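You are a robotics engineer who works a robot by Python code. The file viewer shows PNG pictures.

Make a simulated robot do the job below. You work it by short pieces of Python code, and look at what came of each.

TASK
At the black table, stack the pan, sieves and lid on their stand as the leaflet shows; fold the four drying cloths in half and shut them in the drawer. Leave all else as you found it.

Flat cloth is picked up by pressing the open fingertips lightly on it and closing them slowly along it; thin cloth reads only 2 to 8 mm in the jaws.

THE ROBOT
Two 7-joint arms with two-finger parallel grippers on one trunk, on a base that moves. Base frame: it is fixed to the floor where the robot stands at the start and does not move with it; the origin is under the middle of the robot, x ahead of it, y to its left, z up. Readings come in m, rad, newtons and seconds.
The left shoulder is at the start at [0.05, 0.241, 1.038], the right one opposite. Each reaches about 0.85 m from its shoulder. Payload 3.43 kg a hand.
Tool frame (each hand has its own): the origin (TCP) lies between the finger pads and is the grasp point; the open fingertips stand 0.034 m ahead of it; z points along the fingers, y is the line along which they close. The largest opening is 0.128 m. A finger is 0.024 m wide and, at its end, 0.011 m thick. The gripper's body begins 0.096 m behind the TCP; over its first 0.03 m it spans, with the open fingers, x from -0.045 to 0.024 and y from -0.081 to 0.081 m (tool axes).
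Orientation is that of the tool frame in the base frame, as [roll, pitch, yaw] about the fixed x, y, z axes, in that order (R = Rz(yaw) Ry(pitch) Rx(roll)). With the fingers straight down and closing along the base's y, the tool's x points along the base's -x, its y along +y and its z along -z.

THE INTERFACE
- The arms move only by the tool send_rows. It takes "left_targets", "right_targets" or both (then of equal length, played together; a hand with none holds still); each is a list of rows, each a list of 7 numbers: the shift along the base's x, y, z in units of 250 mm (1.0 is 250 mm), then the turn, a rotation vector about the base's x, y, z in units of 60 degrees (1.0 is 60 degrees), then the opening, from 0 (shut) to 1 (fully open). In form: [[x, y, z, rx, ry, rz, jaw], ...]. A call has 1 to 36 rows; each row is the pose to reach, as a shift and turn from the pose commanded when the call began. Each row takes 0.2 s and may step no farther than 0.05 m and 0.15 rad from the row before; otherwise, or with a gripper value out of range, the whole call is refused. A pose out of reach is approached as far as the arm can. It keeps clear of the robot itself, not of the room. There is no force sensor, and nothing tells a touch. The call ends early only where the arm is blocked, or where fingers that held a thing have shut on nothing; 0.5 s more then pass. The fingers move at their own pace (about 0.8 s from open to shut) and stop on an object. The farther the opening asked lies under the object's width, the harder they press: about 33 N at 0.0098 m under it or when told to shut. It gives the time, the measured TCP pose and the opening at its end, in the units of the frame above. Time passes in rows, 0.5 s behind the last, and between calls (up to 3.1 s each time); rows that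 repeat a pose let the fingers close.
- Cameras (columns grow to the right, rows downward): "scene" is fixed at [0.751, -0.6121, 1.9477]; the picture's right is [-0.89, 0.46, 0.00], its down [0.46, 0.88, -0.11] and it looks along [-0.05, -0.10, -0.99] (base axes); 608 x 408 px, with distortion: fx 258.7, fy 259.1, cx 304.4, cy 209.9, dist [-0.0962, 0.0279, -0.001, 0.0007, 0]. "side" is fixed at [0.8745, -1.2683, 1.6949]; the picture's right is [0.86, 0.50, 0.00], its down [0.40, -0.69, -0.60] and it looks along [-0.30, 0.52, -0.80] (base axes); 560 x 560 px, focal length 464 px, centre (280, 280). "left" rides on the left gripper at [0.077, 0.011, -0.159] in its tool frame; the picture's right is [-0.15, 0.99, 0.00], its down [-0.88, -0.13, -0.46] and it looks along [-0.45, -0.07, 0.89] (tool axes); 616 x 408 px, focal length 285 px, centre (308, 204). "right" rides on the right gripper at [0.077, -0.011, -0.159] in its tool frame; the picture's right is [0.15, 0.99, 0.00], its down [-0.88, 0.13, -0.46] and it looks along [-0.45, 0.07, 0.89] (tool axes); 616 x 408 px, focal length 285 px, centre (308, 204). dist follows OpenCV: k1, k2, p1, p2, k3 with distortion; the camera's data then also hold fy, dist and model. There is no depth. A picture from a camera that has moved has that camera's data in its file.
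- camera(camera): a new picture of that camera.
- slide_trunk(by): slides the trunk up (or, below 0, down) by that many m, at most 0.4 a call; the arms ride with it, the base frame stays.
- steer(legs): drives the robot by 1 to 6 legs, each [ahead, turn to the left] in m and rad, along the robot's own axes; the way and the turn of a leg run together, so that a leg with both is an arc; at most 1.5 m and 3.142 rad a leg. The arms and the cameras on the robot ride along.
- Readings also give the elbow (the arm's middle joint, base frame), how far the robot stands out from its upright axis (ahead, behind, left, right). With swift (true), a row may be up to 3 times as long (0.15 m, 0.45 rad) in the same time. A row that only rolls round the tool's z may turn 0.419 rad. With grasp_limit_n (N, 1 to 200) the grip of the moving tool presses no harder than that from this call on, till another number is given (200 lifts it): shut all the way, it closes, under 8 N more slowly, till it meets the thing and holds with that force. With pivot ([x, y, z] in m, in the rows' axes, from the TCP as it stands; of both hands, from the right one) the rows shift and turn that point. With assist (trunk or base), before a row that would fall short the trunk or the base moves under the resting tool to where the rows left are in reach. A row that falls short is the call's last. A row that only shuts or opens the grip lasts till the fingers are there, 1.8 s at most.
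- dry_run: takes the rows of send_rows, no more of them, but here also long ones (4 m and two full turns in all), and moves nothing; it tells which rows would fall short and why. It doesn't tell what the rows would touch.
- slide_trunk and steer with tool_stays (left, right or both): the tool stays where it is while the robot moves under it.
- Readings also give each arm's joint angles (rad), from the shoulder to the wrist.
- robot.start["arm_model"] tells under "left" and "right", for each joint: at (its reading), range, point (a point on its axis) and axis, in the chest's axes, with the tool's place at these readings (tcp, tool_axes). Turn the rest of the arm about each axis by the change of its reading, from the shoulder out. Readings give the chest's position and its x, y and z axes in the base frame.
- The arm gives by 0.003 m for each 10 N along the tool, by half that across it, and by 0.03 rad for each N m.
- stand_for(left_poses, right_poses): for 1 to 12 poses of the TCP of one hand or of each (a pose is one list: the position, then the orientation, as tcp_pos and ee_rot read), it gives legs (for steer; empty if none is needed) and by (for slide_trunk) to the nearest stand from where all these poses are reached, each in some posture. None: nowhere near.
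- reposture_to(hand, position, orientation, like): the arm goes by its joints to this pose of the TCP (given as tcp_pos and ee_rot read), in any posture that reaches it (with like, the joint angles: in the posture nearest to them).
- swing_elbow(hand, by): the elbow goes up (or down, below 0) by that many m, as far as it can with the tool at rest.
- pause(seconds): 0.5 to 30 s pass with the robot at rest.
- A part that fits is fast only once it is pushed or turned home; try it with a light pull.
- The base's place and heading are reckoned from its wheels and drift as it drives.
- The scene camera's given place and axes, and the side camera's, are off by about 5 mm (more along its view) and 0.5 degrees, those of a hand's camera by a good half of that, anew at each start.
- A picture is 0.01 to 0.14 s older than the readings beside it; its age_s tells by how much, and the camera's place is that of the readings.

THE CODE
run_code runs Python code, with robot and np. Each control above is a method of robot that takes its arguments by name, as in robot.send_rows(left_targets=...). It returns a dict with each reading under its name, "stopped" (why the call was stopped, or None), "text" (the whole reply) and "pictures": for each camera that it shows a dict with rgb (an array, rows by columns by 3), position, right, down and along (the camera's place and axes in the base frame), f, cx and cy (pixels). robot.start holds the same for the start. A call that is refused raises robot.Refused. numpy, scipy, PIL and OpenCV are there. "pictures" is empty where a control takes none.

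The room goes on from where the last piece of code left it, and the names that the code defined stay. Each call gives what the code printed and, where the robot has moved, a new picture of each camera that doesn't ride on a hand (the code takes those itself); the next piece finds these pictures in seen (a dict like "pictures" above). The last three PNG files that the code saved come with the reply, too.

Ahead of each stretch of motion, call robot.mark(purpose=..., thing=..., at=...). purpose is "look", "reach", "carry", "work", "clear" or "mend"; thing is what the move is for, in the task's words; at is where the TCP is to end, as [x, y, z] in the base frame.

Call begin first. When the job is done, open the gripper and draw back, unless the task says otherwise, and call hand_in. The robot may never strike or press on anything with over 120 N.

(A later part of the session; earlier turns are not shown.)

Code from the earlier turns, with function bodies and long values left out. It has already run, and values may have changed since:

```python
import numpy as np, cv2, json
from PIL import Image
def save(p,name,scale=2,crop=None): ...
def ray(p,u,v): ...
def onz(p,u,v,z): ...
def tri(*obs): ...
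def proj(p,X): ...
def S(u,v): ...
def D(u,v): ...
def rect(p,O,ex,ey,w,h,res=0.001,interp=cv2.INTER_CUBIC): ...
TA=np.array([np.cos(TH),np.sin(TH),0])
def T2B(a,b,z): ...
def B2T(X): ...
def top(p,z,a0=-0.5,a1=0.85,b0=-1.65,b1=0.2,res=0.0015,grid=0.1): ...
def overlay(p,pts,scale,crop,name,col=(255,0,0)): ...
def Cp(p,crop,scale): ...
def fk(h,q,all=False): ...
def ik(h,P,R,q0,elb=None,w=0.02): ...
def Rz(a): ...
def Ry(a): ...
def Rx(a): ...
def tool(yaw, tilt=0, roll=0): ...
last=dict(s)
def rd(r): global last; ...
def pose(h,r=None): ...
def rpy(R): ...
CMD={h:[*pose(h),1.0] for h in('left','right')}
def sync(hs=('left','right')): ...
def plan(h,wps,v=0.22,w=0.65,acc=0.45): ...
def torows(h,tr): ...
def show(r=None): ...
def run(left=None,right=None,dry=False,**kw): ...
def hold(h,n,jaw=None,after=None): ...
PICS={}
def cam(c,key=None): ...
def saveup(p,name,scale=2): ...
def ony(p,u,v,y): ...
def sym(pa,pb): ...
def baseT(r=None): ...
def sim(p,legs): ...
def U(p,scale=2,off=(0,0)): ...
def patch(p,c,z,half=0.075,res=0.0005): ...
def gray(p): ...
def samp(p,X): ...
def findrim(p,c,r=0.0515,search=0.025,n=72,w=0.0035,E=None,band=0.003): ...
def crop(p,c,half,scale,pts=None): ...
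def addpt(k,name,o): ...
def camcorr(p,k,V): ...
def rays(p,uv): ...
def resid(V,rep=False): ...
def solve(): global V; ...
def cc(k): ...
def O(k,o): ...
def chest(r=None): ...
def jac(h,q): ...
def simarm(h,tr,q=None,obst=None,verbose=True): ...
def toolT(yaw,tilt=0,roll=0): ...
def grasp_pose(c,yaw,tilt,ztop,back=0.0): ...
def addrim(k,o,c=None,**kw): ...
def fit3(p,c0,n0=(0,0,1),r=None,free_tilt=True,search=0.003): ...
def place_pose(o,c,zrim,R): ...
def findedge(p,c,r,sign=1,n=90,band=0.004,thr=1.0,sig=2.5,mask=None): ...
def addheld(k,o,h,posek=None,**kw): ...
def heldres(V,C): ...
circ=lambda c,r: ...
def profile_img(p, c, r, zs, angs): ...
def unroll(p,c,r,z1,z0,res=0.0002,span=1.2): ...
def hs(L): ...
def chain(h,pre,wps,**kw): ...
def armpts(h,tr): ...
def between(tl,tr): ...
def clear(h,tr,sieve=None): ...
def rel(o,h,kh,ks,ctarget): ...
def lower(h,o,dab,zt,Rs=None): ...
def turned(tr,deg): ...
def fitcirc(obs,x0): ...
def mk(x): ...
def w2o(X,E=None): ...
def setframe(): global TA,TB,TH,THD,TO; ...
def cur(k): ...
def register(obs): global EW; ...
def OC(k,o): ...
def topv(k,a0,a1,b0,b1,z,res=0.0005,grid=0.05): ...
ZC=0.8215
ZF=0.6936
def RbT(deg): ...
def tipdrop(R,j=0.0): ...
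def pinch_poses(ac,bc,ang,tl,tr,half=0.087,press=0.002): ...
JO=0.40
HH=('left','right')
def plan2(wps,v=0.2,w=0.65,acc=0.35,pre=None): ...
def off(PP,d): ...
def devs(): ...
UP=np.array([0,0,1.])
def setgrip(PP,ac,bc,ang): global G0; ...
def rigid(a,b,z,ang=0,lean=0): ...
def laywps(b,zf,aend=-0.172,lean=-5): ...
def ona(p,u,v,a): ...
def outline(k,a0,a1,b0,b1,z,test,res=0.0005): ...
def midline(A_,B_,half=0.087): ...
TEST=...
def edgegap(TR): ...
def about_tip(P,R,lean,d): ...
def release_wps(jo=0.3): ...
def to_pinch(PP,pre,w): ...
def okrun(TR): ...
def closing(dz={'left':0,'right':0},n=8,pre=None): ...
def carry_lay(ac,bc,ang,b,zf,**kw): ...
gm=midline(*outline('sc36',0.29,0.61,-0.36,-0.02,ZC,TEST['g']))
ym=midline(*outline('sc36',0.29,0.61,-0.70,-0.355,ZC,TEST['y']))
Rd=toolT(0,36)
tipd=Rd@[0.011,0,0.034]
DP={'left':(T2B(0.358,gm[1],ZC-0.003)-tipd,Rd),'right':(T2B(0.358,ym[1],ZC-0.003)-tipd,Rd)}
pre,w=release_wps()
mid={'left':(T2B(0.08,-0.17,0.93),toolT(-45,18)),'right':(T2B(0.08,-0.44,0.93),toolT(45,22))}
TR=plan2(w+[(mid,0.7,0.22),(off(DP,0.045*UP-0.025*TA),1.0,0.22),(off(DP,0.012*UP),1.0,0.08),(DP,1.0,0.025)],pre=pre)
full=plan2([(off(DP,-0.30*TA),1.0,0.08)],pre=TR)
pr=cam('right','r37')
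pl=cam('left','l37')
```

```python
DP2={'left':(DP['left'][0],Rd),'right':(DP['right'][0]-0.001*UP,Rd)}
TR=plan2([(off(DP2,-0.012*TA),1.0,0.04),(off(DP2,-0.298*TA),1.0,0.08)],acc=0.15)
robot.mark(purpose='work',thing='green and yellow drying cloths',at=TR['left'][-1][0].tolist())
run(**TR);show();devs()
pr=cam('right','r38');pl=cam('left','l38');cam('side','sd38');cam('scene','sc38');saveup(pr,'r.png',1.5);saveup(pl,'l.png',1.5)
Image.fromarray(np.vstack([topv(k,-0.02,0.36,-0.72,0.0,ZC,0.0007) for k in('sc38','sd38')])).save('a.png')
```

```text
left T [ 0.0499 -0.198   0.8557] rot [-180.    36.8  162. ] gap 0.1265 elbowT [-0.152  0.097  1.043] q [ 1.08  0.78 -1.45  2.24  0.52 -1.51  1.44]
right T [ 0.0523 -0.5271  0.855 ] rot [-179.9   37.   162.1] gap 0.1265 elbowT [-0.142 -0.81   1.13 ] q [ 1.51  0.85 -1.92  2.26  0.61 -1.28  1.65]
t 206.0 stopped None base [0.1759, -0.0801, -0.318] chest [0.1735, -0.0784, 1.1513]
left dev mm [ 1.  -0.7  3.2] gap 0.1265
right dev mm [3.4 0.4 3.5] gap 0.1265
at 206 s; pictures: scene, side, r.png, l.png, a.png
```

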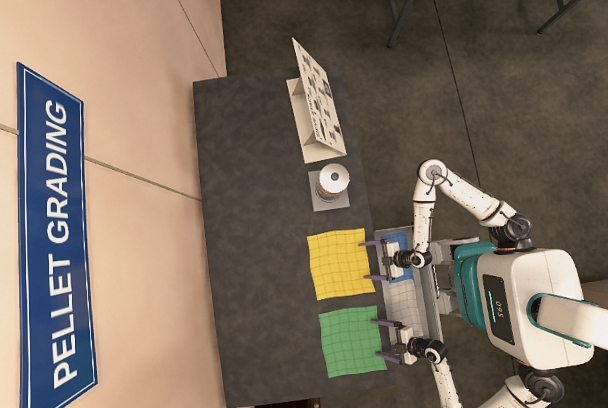

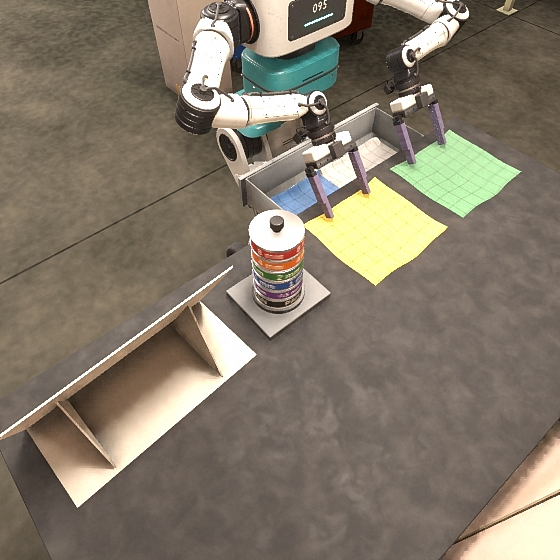

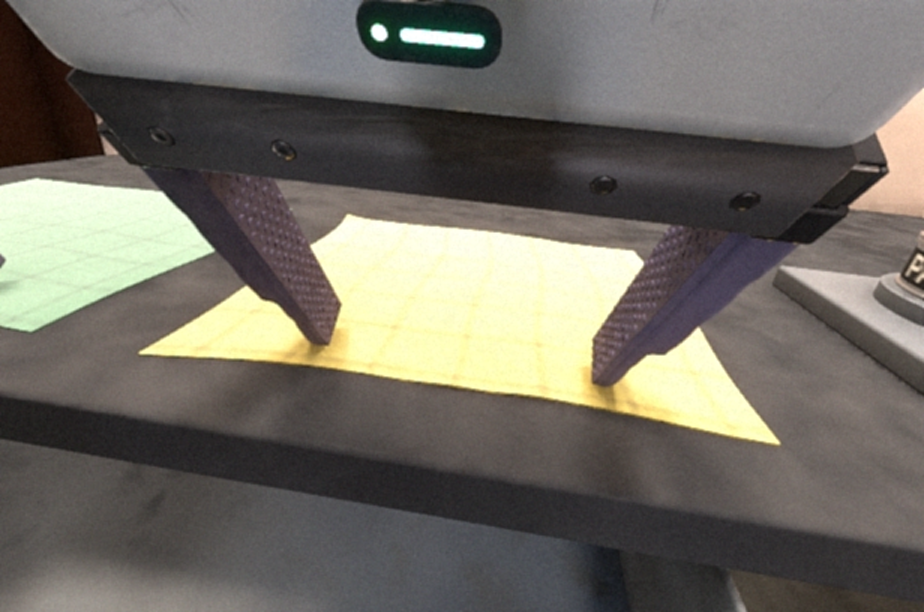

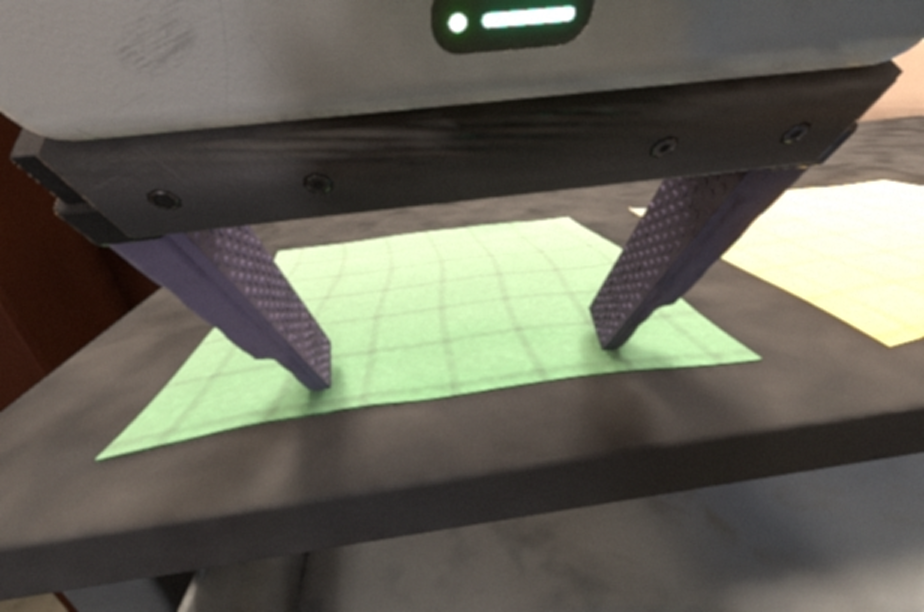

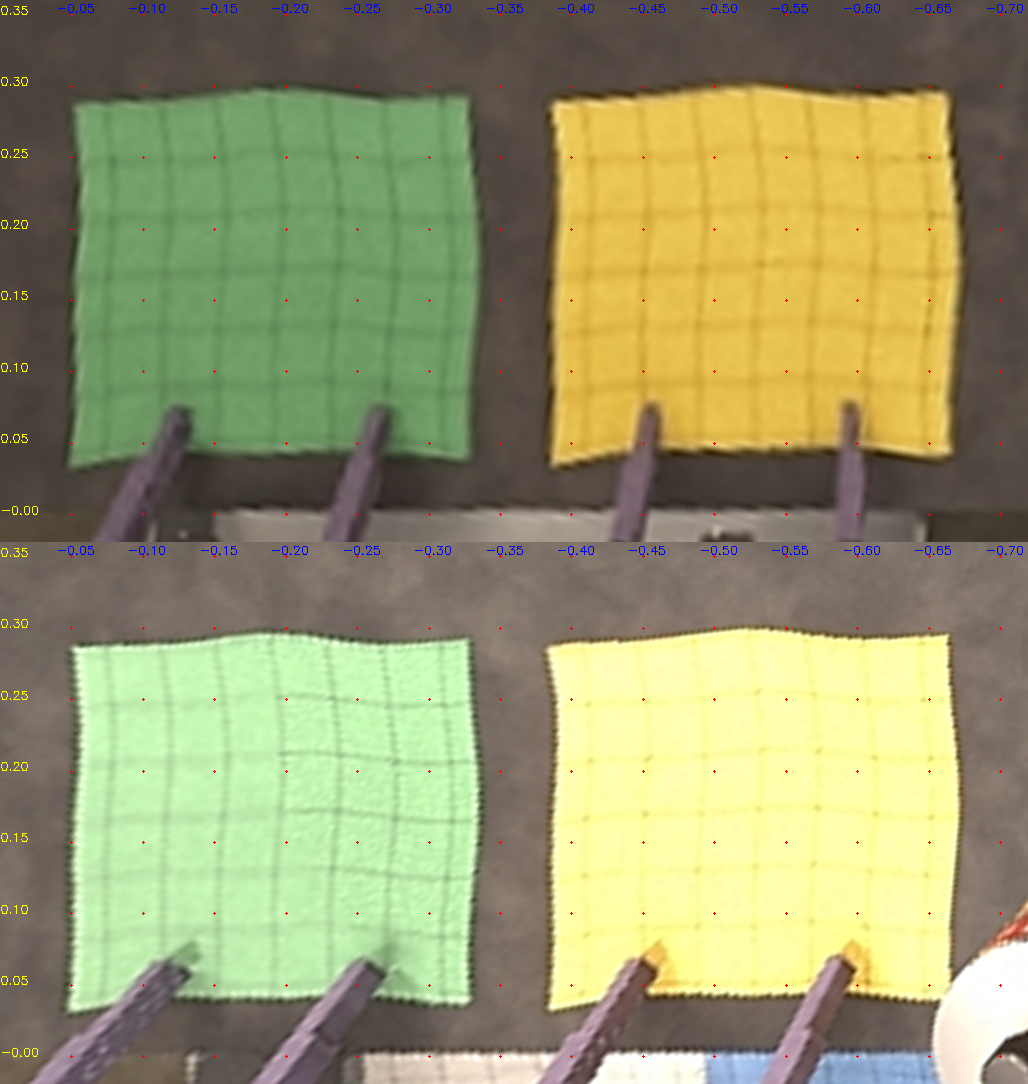

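```python
def midfar(A_,B_,half=0.087):
    ac=A_.mean();sel=np.abs(A_-ac)<0.01;bc=(B_[sel].max()+B_[sel].min())/2;o=[]
    for sg in(1,-1):
        s_=np.abs(B_-(bc+sg*half))<0.02;cols=np.unique(B_[s_]);hi=np.mean([A_[B_==c].max() for c in cols]);lo=np.percentile([A_[B_==c].min() for c in cols],25);o.append(hi-0.1238);print('  far %.4f near %.4f mid %.4f'%(hi,lo,o[-1]))
    r=(np.mean(o),bc,-np.degrees(np.arctan2(o[0]-o[1],2*half)));print(r);return r
ym=midfar(*outline('sc38',0.01,0.34,-0.70,-0.36,ZC,TEST['y']));gm=midfar(*outline('sc38',0.01,0.34,-0.36,-0.02,ZC,TEST['g']))
PP=pinch_poses(ym[0],ym[1],ym[2],18,0);PP['right']=(PP['right'][0]-0.0008*UP,PP['right'][1])
c={h:(CMD[h][0],CMD[h][1]) for h in HH}
mid={'left':(T2B(0.11,-0.30,0.915),toolT(-48,27)),'right':(T2B(0.11,-0.575,0.915),toolT(45,16))}
TR=plan2([(off(c,0.03*UP),1.0,0.1),(mid,0.65,0.2),(off(PP,0.04*UP-0.006*TA),JO,0.2),(off(PP,0.01*UP),JO,0.08),(PP,JO,0.025)])
between(TR['left'],TR['right'])
for h in HH: simarm(h,TR[h],obst=circ(T2B(0.17,-0.84,1.04),0.055));print(h,'lowest tip mid-way',min(P_[2]-tipdrop(R_,j) for P_,R_,j in TR[h][2:-5]))
if okrun(TR):
    robot.mark(purpose='reach',thing='yellow drying cloth',at=PP['right'][0].tolist())
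    run(**TR);show();devs()
    pr=cam('right','r39');pl=cam('left','l39');saveup(pr,'r.png',1.5);saveup(pl,'l.png',1.5)
```

```text
far 0.2926 near 0.0430 mid 0.1688
  far 0.2940 near 0.0439 mid 0.1702
(np.float64(0.16951309335443038), np.float64(-0.5295), np.float64(0.4729472444843843))
  far 0.2881 near 0.0450 mid 0.1643
  far 0.2894 near 0.0435 mid 0.1656
(np.float64(0.16494375000000008), np.float64(-0.19375), np.float64(0.4033687950009219))
arm-arm min 0.110 at row 16 of 21
left 21 rows; arm clr 0.365 hand clr 0.330 err 0.0000 q [ 1.38 -0.16 -1.4   0.61  1.53 -1.32 -0.83] elbowT [-0.062 -0.177  1.097] lim margin 0.24
left lowest tip mid-way 0.8597291843967131
right 21 rows; arm clr 0.109 hand clr 0.064 err 0.0000 q [ 1.61  0.59 -1.86  1.15  1.71 -1.34 -1.05] elbowT [-0.092 -0.747  1.156] lim margin 0.67
right lowest tip mid-way 0.8585572761620526
21 rows; every row is in reach
left T [ 0.1673 -0.4427  0.8572] rot [179.8  17.9  72.3] gap 0.0508 elbowT [-0.061 -0.175  1.096] q [ 1.37 -0.16 -1.37  0.63  1.5  -1.32 -0.82]
right T [ 0.1706 -0.6161  0.8543] rot [-179.9    0.  -107.8] gap 0.0513 elbowT [-0.092 -0.748  1.156] q [ 1.6   0.59 -1.86  1.14  1.71 -1.34 -1.04]
t 211.2 stopped None base [0.1759, -0.0801, -0.318] chest [0.1733, -0.0782, 1.1523]
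left dev mm [-1.5 -0.2  2. ] gap 0.0508
right dev mm [0.4 0.4 1.6] gap 0.0513
at 211 s; pictures: scene, side, r.png, l.png
```

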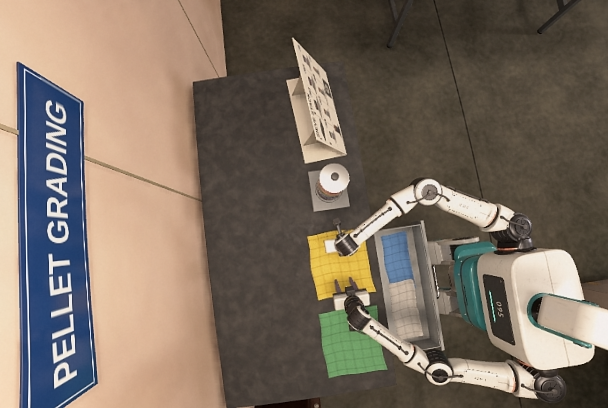

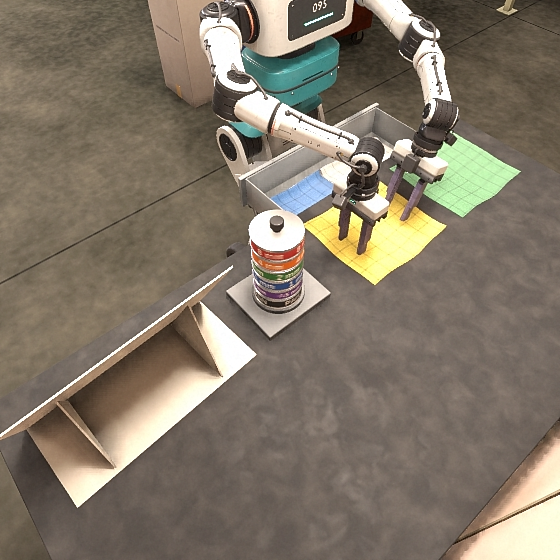

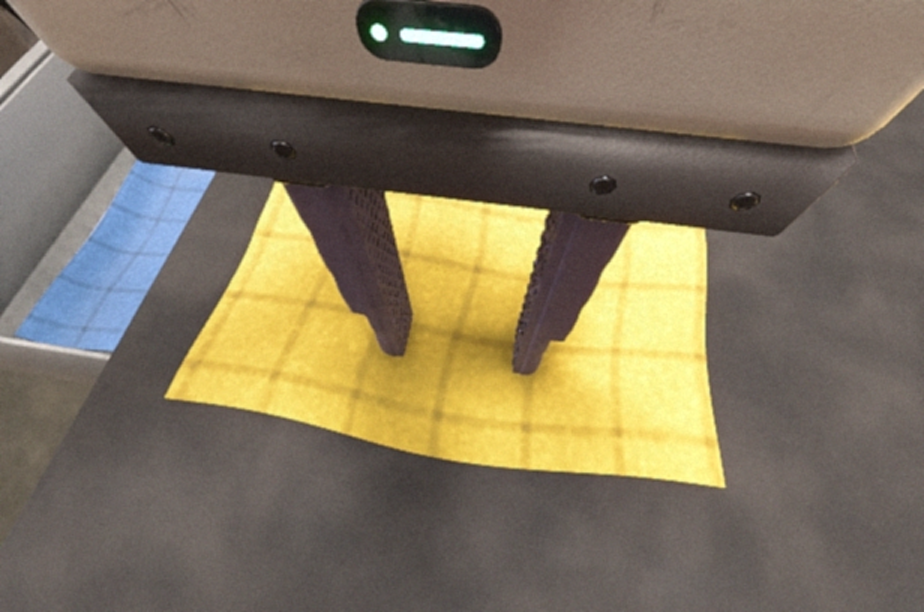

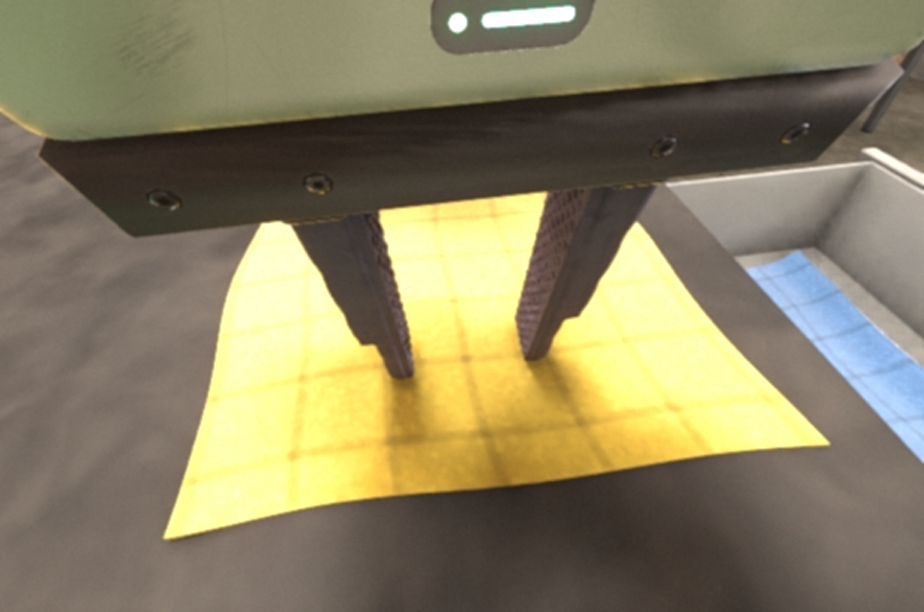

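```python
def closing(js=(0.29,0.18,0.08,0.0)):
    return {h:[(CMD[h][0],CMD[h][1],float(x)) for x in js] for h in HH}
robot.mark(purpose='work',thing='yellow drying cloth',at=PP['right'][0].tolist())
run(**closing());show();devs()
pr=cam('right','r40');pl=cam('left','l40');saveup(pr,'r.png',1.5);saveup(pl,'l.png',1.5)
R=U(PICS['r36'],1.5);A=Cp(PICS['sc37'],(0,0),1)
# fold height from the parallax of the fold edge between scene and side pictures
for z in(0.697,0.703,0.709,0.715):
    o=[]
    for k in('sc37','sd37'):
        A_,B_=outline(k,-0.22,-0.09,-0.55,-0.42,z,TEST['b']);o.append(np.mean([A_[B_==c].min() for c in np.unique(B_)]))
    print(z,np.round(o,4))
```

```text
left T [ 0.1673 -0.443   0.8571] rot [-179.9   17.9   72.4] gap 0.0024 elbowT [-0.062 -0.176  1.096] q [ 1.37 -0.16 -1.37  0.62  1.5  -1.33 -0.83]
right T [ 0.1698 -0.6159  0.8543] rot [ 180.    -0.1 -107.7] gap 0.0024 elbowT [-0.092 -0.748  1.155] q [ 1.6   0.59 -1.85  1.15  1.7  -1.34 -1.04]
t 223.8 stopped None base [0.1759, -0.08, -0.318] chest [0.1733, -0.0782, 1.1523]
left dev mm [-1.5 -0.6  1.9] gap 0.0024
right dev mm [-0.4  0.6  1.6] gap 0.0024
0.697 [-0.183  -0.1924]
0.703 [-0.1807 -0.1875]
0.709 [-0.1784 -0.1827]
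0.715 [-0.1762 -0.1778]
at 224 s; pictures: scene, side, r.png, l.png
```

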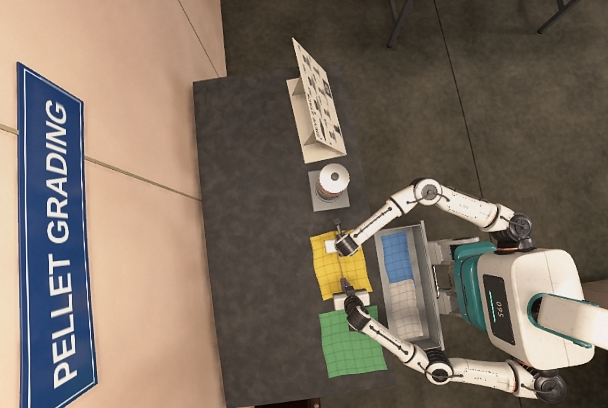

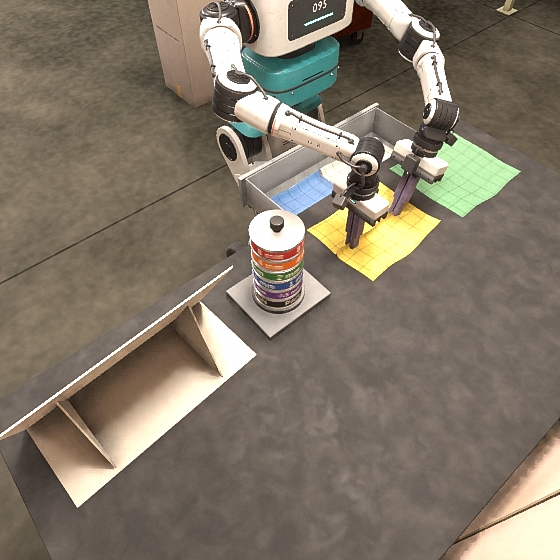

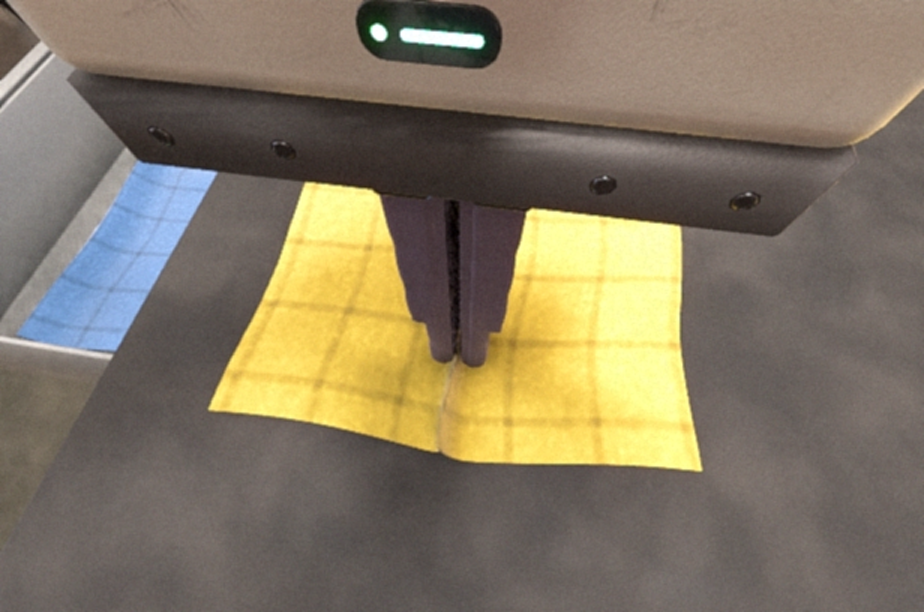

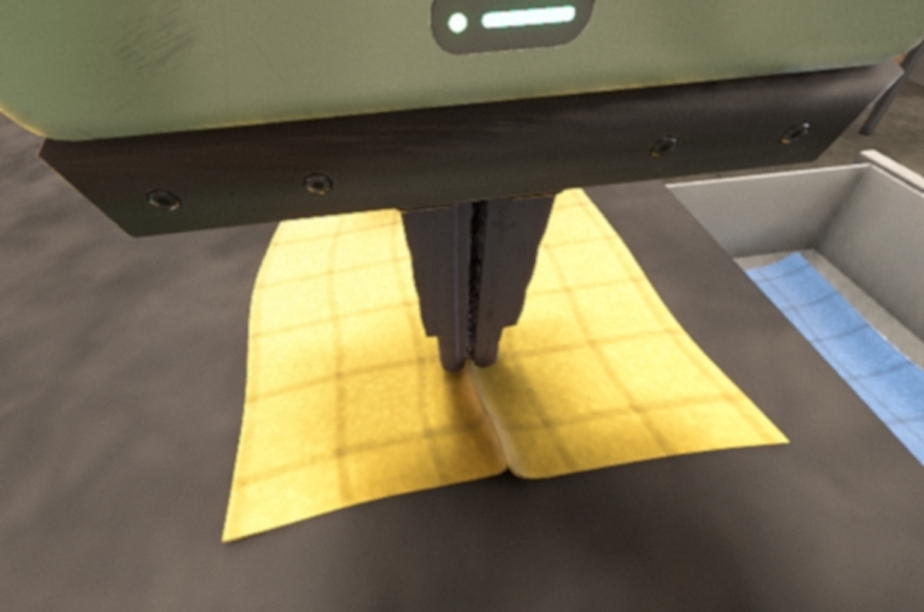

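```python
setgrip({h:(CMD[h][0],CMD[h][1]) for h in HH},*ym)
def laywps(b,zf,aend=-0.162,lean=-5,zend=0.026):
    return [(rigid(-0.035,b,zf+0.135),0,0.08),(rigid(-0.048,b,zf+0.109),0,0.06),(rigid(-0.083,b,zf+0.086,0,lean*.3),0,0.06),(rigid(aend+0.032,b,zf+zend+0.024,0,lean*.7),0,0.06),(rigid(aend,b,zf+zend,0,lean),0,0.05)]
def carry_lay(ac,bc,ang,b,zf,**kw):
    return plan2([(rigid(ac-0.002,bc,0.88,ang),0,0.1),(rigid(ac-0.02,bc+0.12*(b-bc),0.952,ang*.7),0,0.15),(rigid(0.02,bc+0.8*(b-bc),0.96,0),0,0.16),(rigid(-0.04,b,0.93,0),0,0.13),(rigid(-0.04,b,0.87,0),0,0.11)]+laywps(b,zf,**kw),acc=0.25)
TR=carry_lay(*ym,-0.478,ZF)
if okrun(TR):
    robot.mark(purpose='carry',thing='yellow drying cloth',at=TR['right'][-1][0].tolist())
    run(**TR);show();devs()
    pr=cam('right','r41');pl=cam('left','l41');cam('side','sd41');saveup(pr,'r.png',2);saveup(pl,'l.png',2);save(PICS['sd41'],'a.png',5,(235,90,435,240))
```

```text
35 rows; every row is in reach
left T [-0.1662 -0.3915  0.7555] rot [174.6  18.2  70.4] gap 0.0024 elbowT [-0.106 -0.028  0.991] q [ 1.02  0.32 -1.78  2.16  0.74 -1.3   0.34]
right T [-0.1645 -0.5647  0.7526] rot [-175.2    0.  -108.2] gap 0.0024 elbowT [-0.181 -0.841  1.107] q [ 1.39  0.99 -2.18  2.46  0.78 -1.21  0.1 ]
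t 231.3 stopped None base [0.1759, -0.08, -0.318] chest [0.1737, -0.0785, 1.1517]
left dev mm [-1.1 -0.6  0.3] gap 0.0024
right dev mm [ 0.4  0.3 -0.1] gap 0.0024
at 231 s; pictures: scene, side, r.png, l.png, a.png
```

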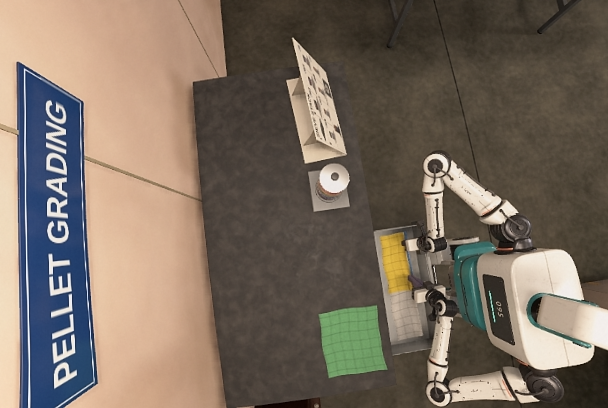

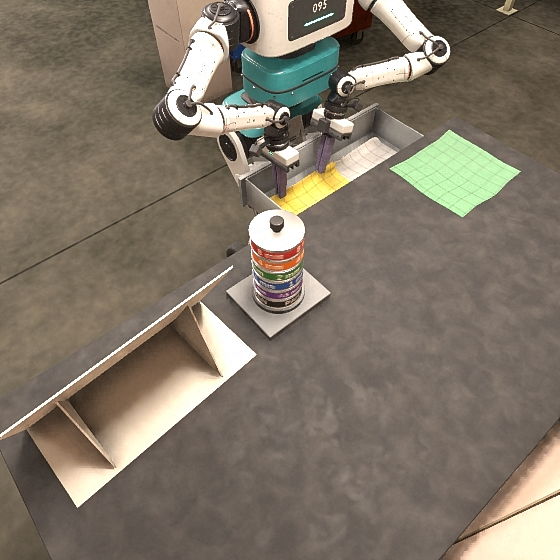

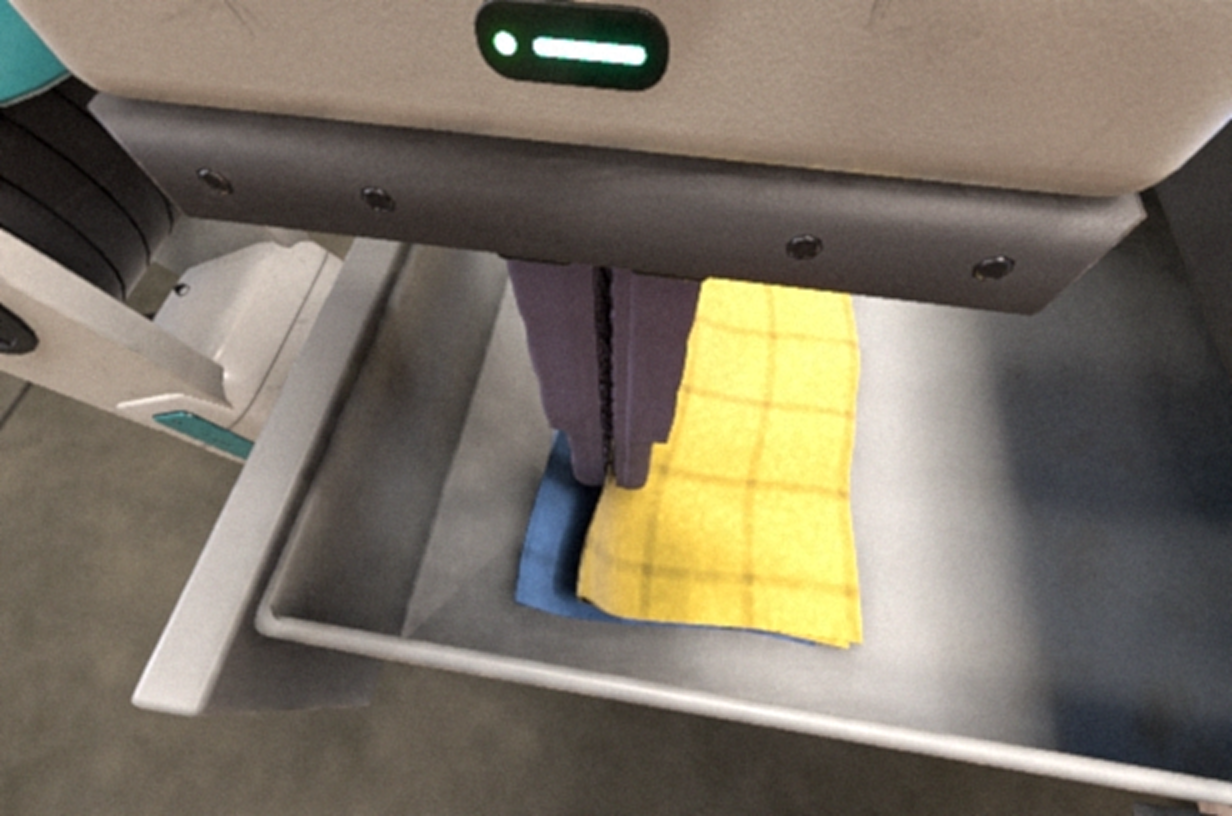

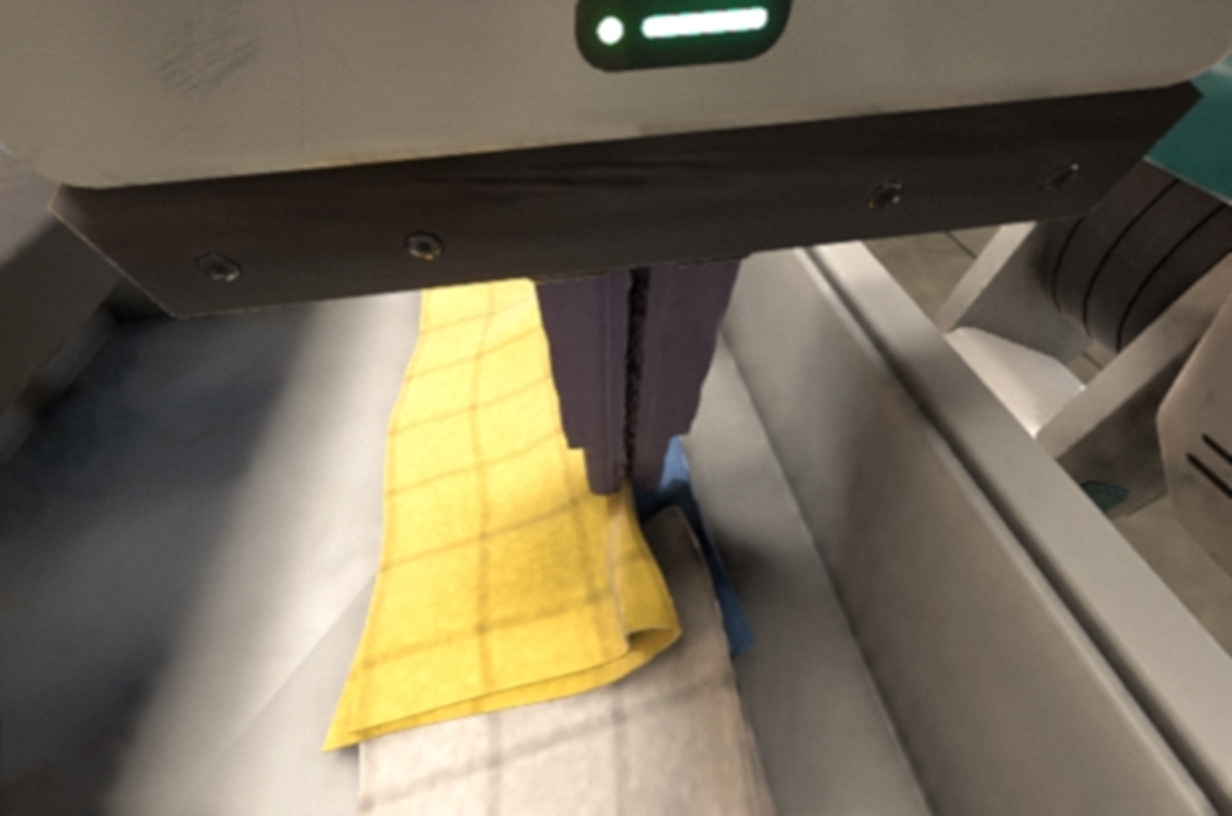

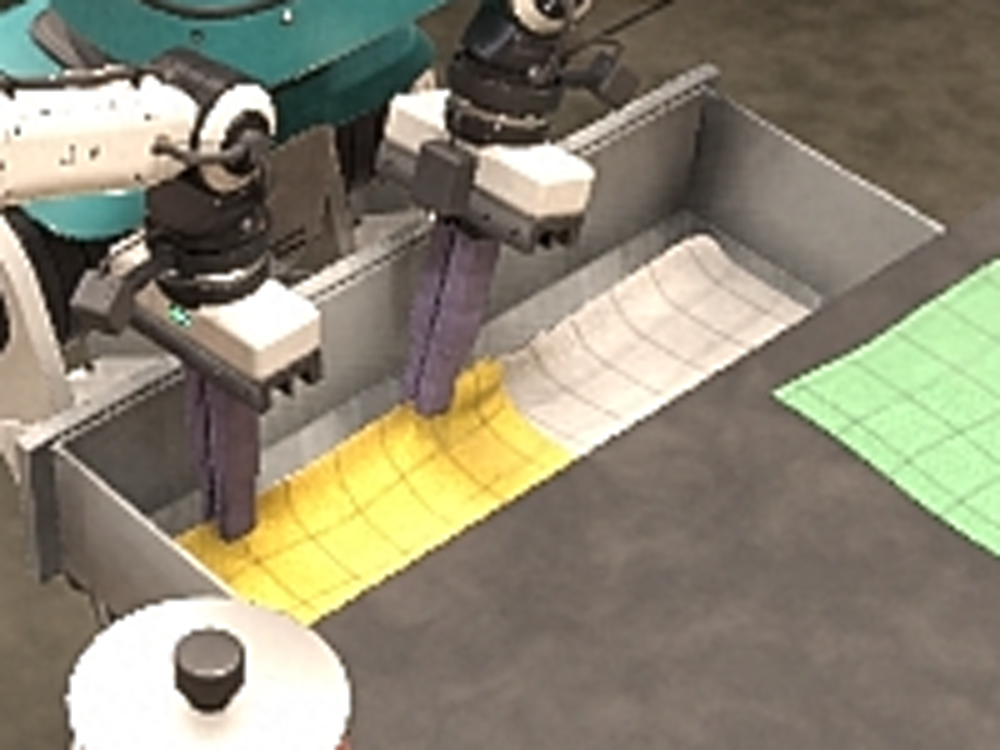

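```python
cam('scene','sc41');gm=midline(*outline('sc41',0.01,0.34,-0.36,-0.02,ZC,TEST['g']));gm=(gm[0]-0.0005,gm[1],gm[2])
PP=pinch_poses(*gm,0,15);PP['right']=(PP['right'][0]-0.0008*UP,PP['right'][1])
pre,w=release_wps();TR=to_pinch(PP,pre,w);edgegap(TR)
if okrun(TR):
    robot.mark(purpose='reach',thing='green drying cloth',at=PP['left'][0].tolist())
    run(**TR);show();devs()
    pr=cam('right','r42');pl=cam('left','l42');cam('side','sd42');cam('scene','sc42');saveup(pr,'r.png',1.5);saveup(pl,'l.png',1.5)
    save(PICS['sd42'],'a.png',5,(235,90,435,240))
```

```text
b -0.107 near 0.0432 far 0.2873 mid 0.1652
  b -0.281 near 0.0425 far 0.2885 mid 0.1655
  mid 0.1653 bc -0.1938 ang 0.1 width 0.281 {'nl': array([ 0.037, -0.054]), 'nr': array([ 0.043, -0.325]), 'fl': array([ 0.284, -0.056]), 'fr': array([ 0.287, -0.324])}
finger gap to table 0.044
25 rows; every row is in reach
left T [ 0.1638 -0.1077  0.8552] rot [179.9   0.1  71.9] gap 0.0513 elbowT [-0.094  0.047  1.107] q [ 1.4   0.58 -1.47  1.19  1.43 -1.52 -0.96]
right T [ 0.165  -0.2786  0.8559] rot [ 179.9   14.8 -108.3] gap 0.0513 elbowT [-0.054 -0.54   1.126] q [ 1.49 -0.1  -1.71  0.71  1.81 -1.24 -0.8 ]
t 237.4 stopped None base [0.1759, -0.08, -0.318] chest [0.1733, -0.0785, 1.1521]
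left dev mm [-0.9 -0.9  1.7] gap 0.0513
right dev mm [0.1 0.4 1.5] gap 0.0513
at 237 s; pictures: scene, side, r.png, l.png, a.png
```

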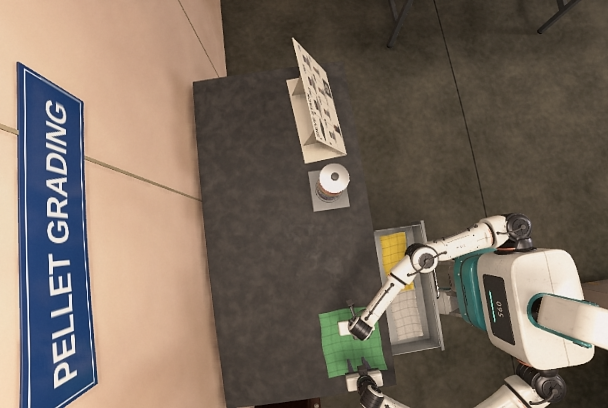

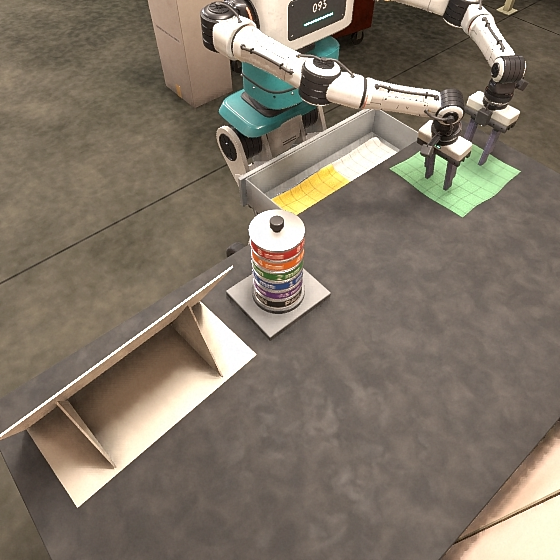

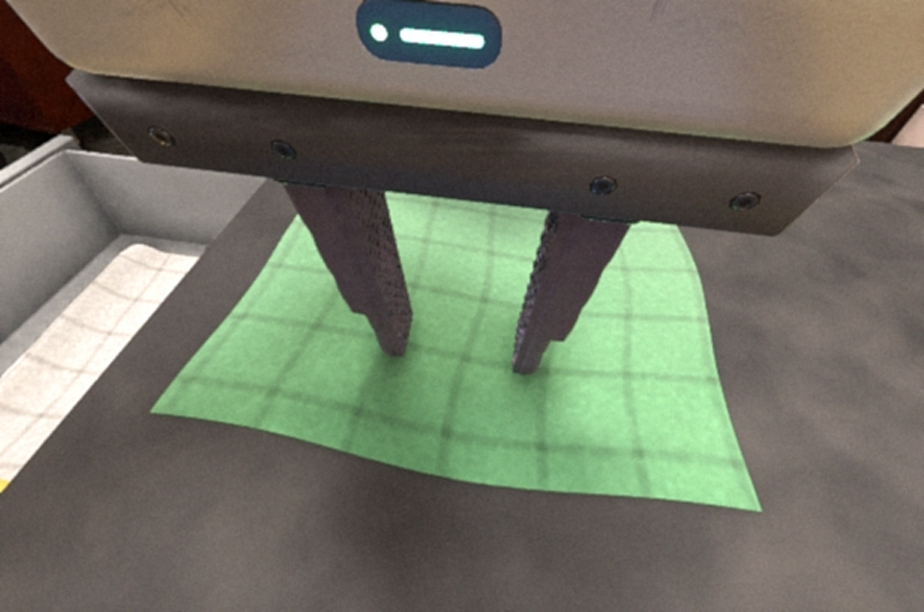

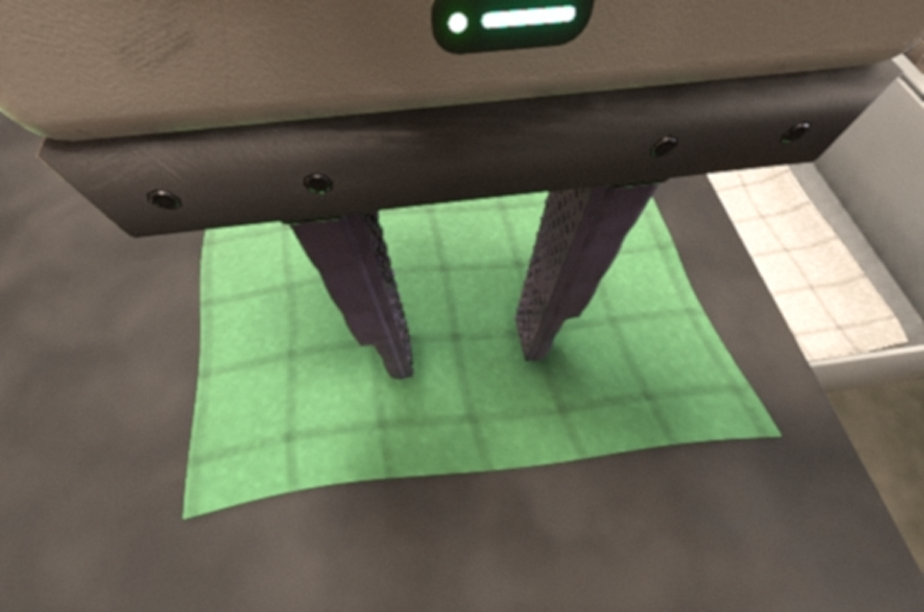

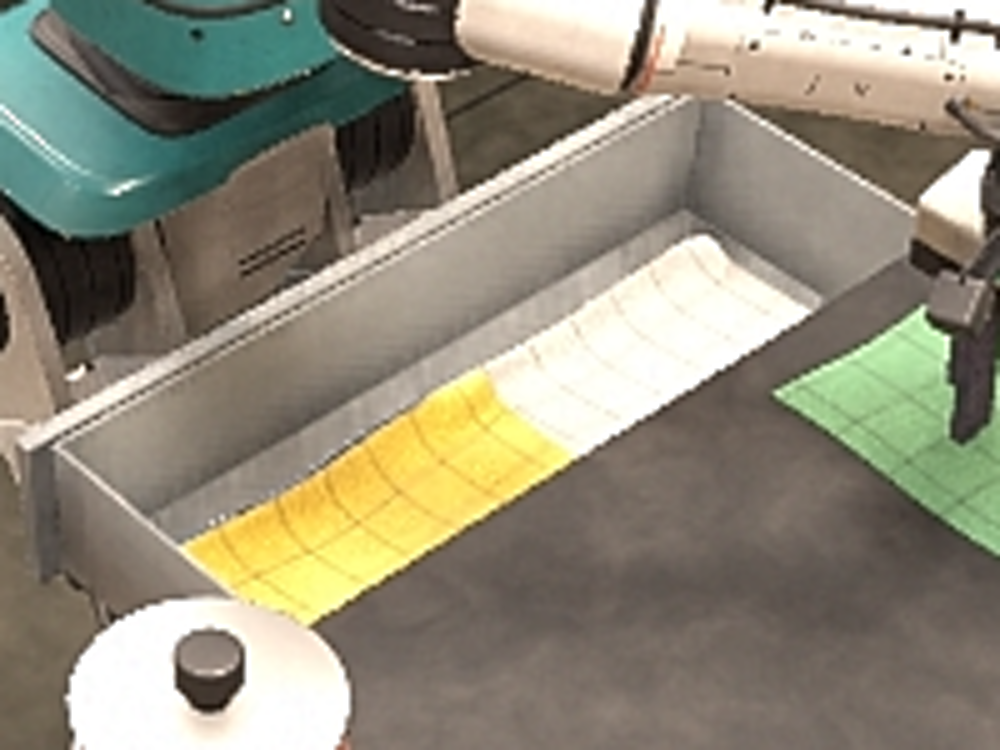

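```python
robot.mark(purpose='work',thing='green drying cloth',at=PP['right'][0].tolist())
run(**closing());devs()
if all(0.0015<last[h+'_finger_gap']<0.008 for h in HH):
    setgrip({h:(CMD[h][0],CMD[h][1]) for h in HH},*gm)
    TR=carry_lay(*gm,-0.25,ZF,aend=-0.163,zend=0.029)
    if okrun(TR):
        robot.mark(purpose='carry',thing='green drying cloth',at=TR['right'][-1][0].tolist())
        run(**TR);show();devs()
pr=cam('right','r43');pl=cam('left','l43');cam('side','sd43');saveup(pr,'r.png',2);saveup(pl,'l.png',2);save(PICS['sd43'],'a.png',5,(235,90,435,240))
```

```text
left dev mm [-1.3 -0.7  1.8] gap 0.0024
right dev mm [ 0.  -0.1  1.5] gap 0.0024
35 rows; every row is in reach
left T [-0.167  -0.1636  0.7574] rot [175.3   0.2  71.9] gap 0.0024 elbowT [-0.197  0.133  1.044] q [ 1.    0.95 -1.76  2.46  0.77 -1.44  0.03]
right T [-0.166  -0.335   0.7577] rot [-174.7   14.9 -107. ] gap 0.0024 elbowT [-0.062 -0.651  1.086] q [ 1.38  0.25 -2.08  2.21  0.84 -1.09  0.6 ]
t 256.9 stopped None base [0.1759, -0.08, -0.318] chest [0.1736, -0.0784, 1.1517]
left dev mm [-1.  -0.6  0.9] gap 0.0024
right dev mm [-0.   0.2  0.3] gap 0.0024
at 257 s; pictures: scene, side, r.png, l.png, a.png
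```

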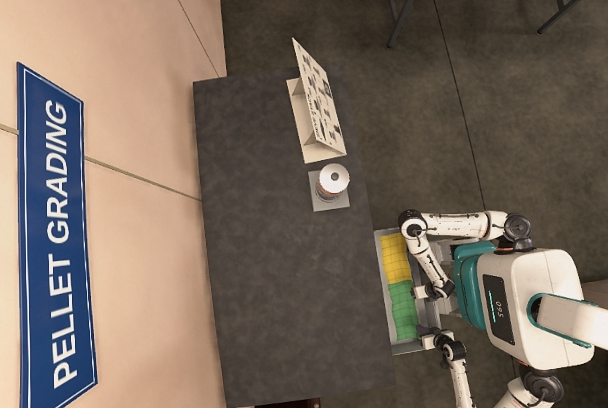

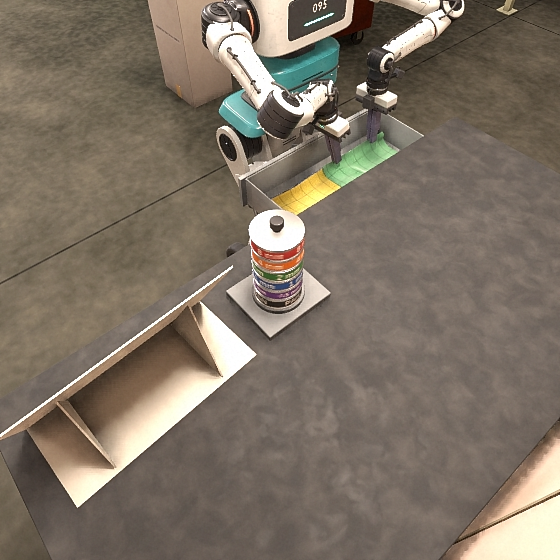

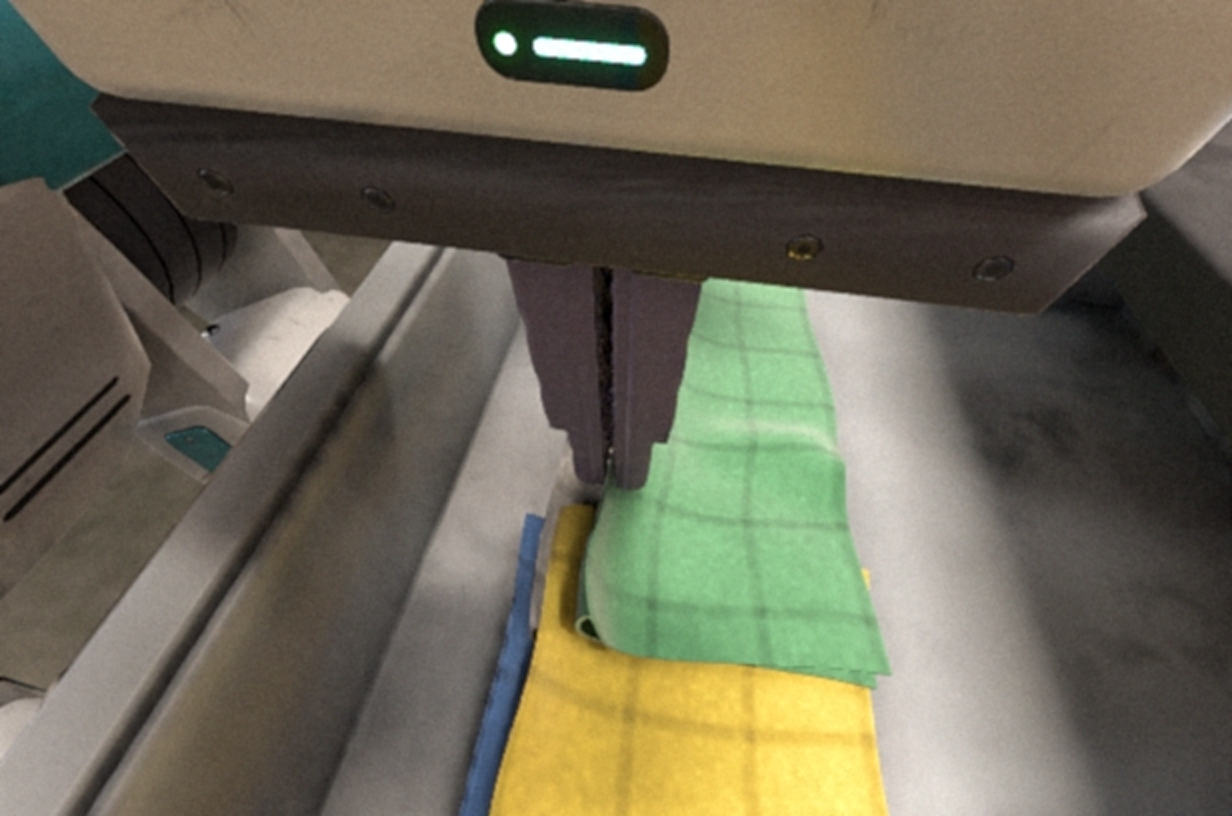

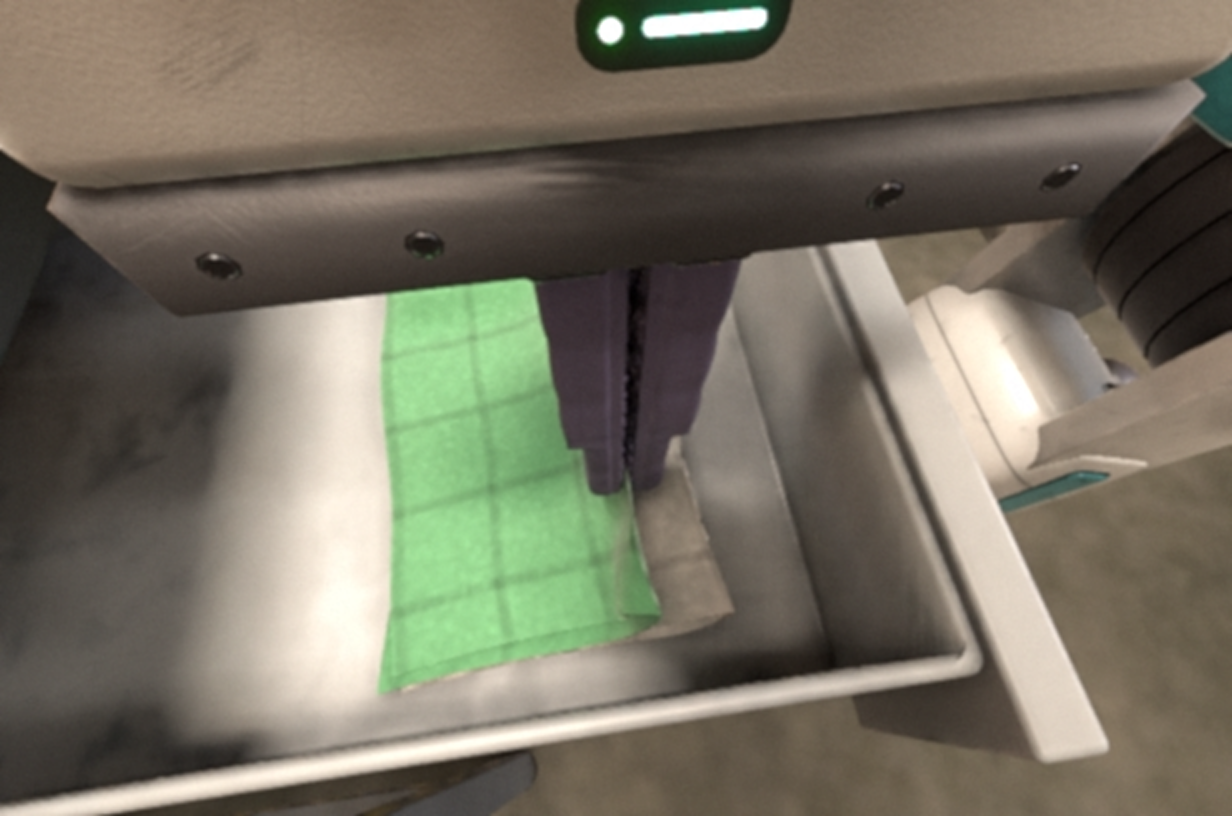

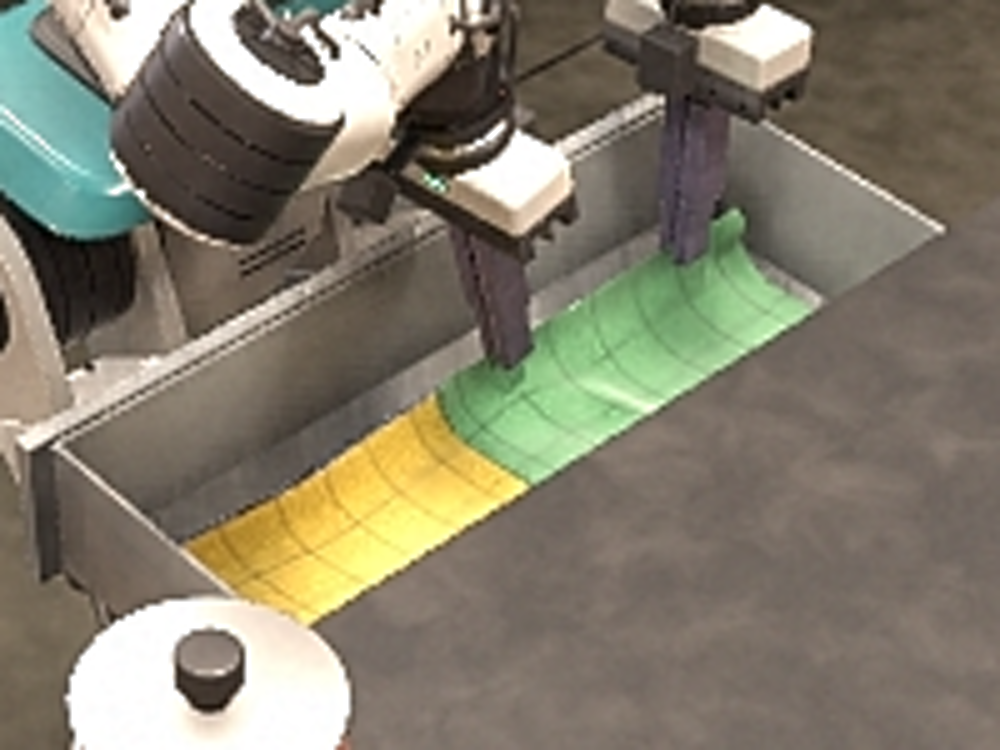

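```python
c={h:(CMD[h][0],CMD[h][1]) for h in HH}
pre={h:[(*about_tip(*c[h],4*f,f*(-0.013*TA-0.002*UP)),j) for f,j in((0.35,0),(0.7,0.05),(0.9,0.16),(1.0,0.25))] for h in HH}
c={h:pre[h][-1][:2] for h in HH}
end={'left':(T2B(-0.08,-0.19,0.91),toolT(-90,8)),'right':(T2B(-0.08,-0.50,0.93),toolT(90,8))}
TR=plan2([({h:about_tip(*c[h],2,0.004*UP) for h in HH},0.27,0.02),({h:about_tip(*c[h],4,0.035*UP) for h in HH},0.27,0.08),({h:about_tip(*c[h],4,0.10*UP+0.05*TA) for h in HH},0.27,0.2),(end,0.27,0.2)],pre=pre)
if okrun(TR):
    robot.mark(purpose='clear',thing='green drying cloth',at=end['left'][0].tolist())
    run(**TR);show()
    pr=cam('right','r44');pl=cam('left','l44');cam('side','sd44');cam('scene','sc44');saveup(pr,'r.png',2);saveup(pl,'l.png',2);save(PICS['sd44'],'a.png',5,(235,90,435,240))
```

```text
19 rows; every row is in reach
left T [-0.0812 -0.1907  0.9107] rot [179.9   7.9  71.7] gap 0.0354 elbowT [-0.163  0.13   1.116] q [ 1.37  0.93 -1.38  2.31  1.53 -1.54 -0.21]
right T [-0.0797 -0.5003  0.9301] rot [ 180.     8.2 -108.1] gap 0.0354 elbowT [-0.159 -0.821  1.204] q [ 1.85  0.9  -1.83  2.3   1.7  -1.29 -0.21]
t 261.3 stopped None base [0.1759, -0.08, -0.318] chest [0.1737, -0.0784, 1.152]
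at 261 s; pictures: scene, side, r.png, l.png, a.png
```

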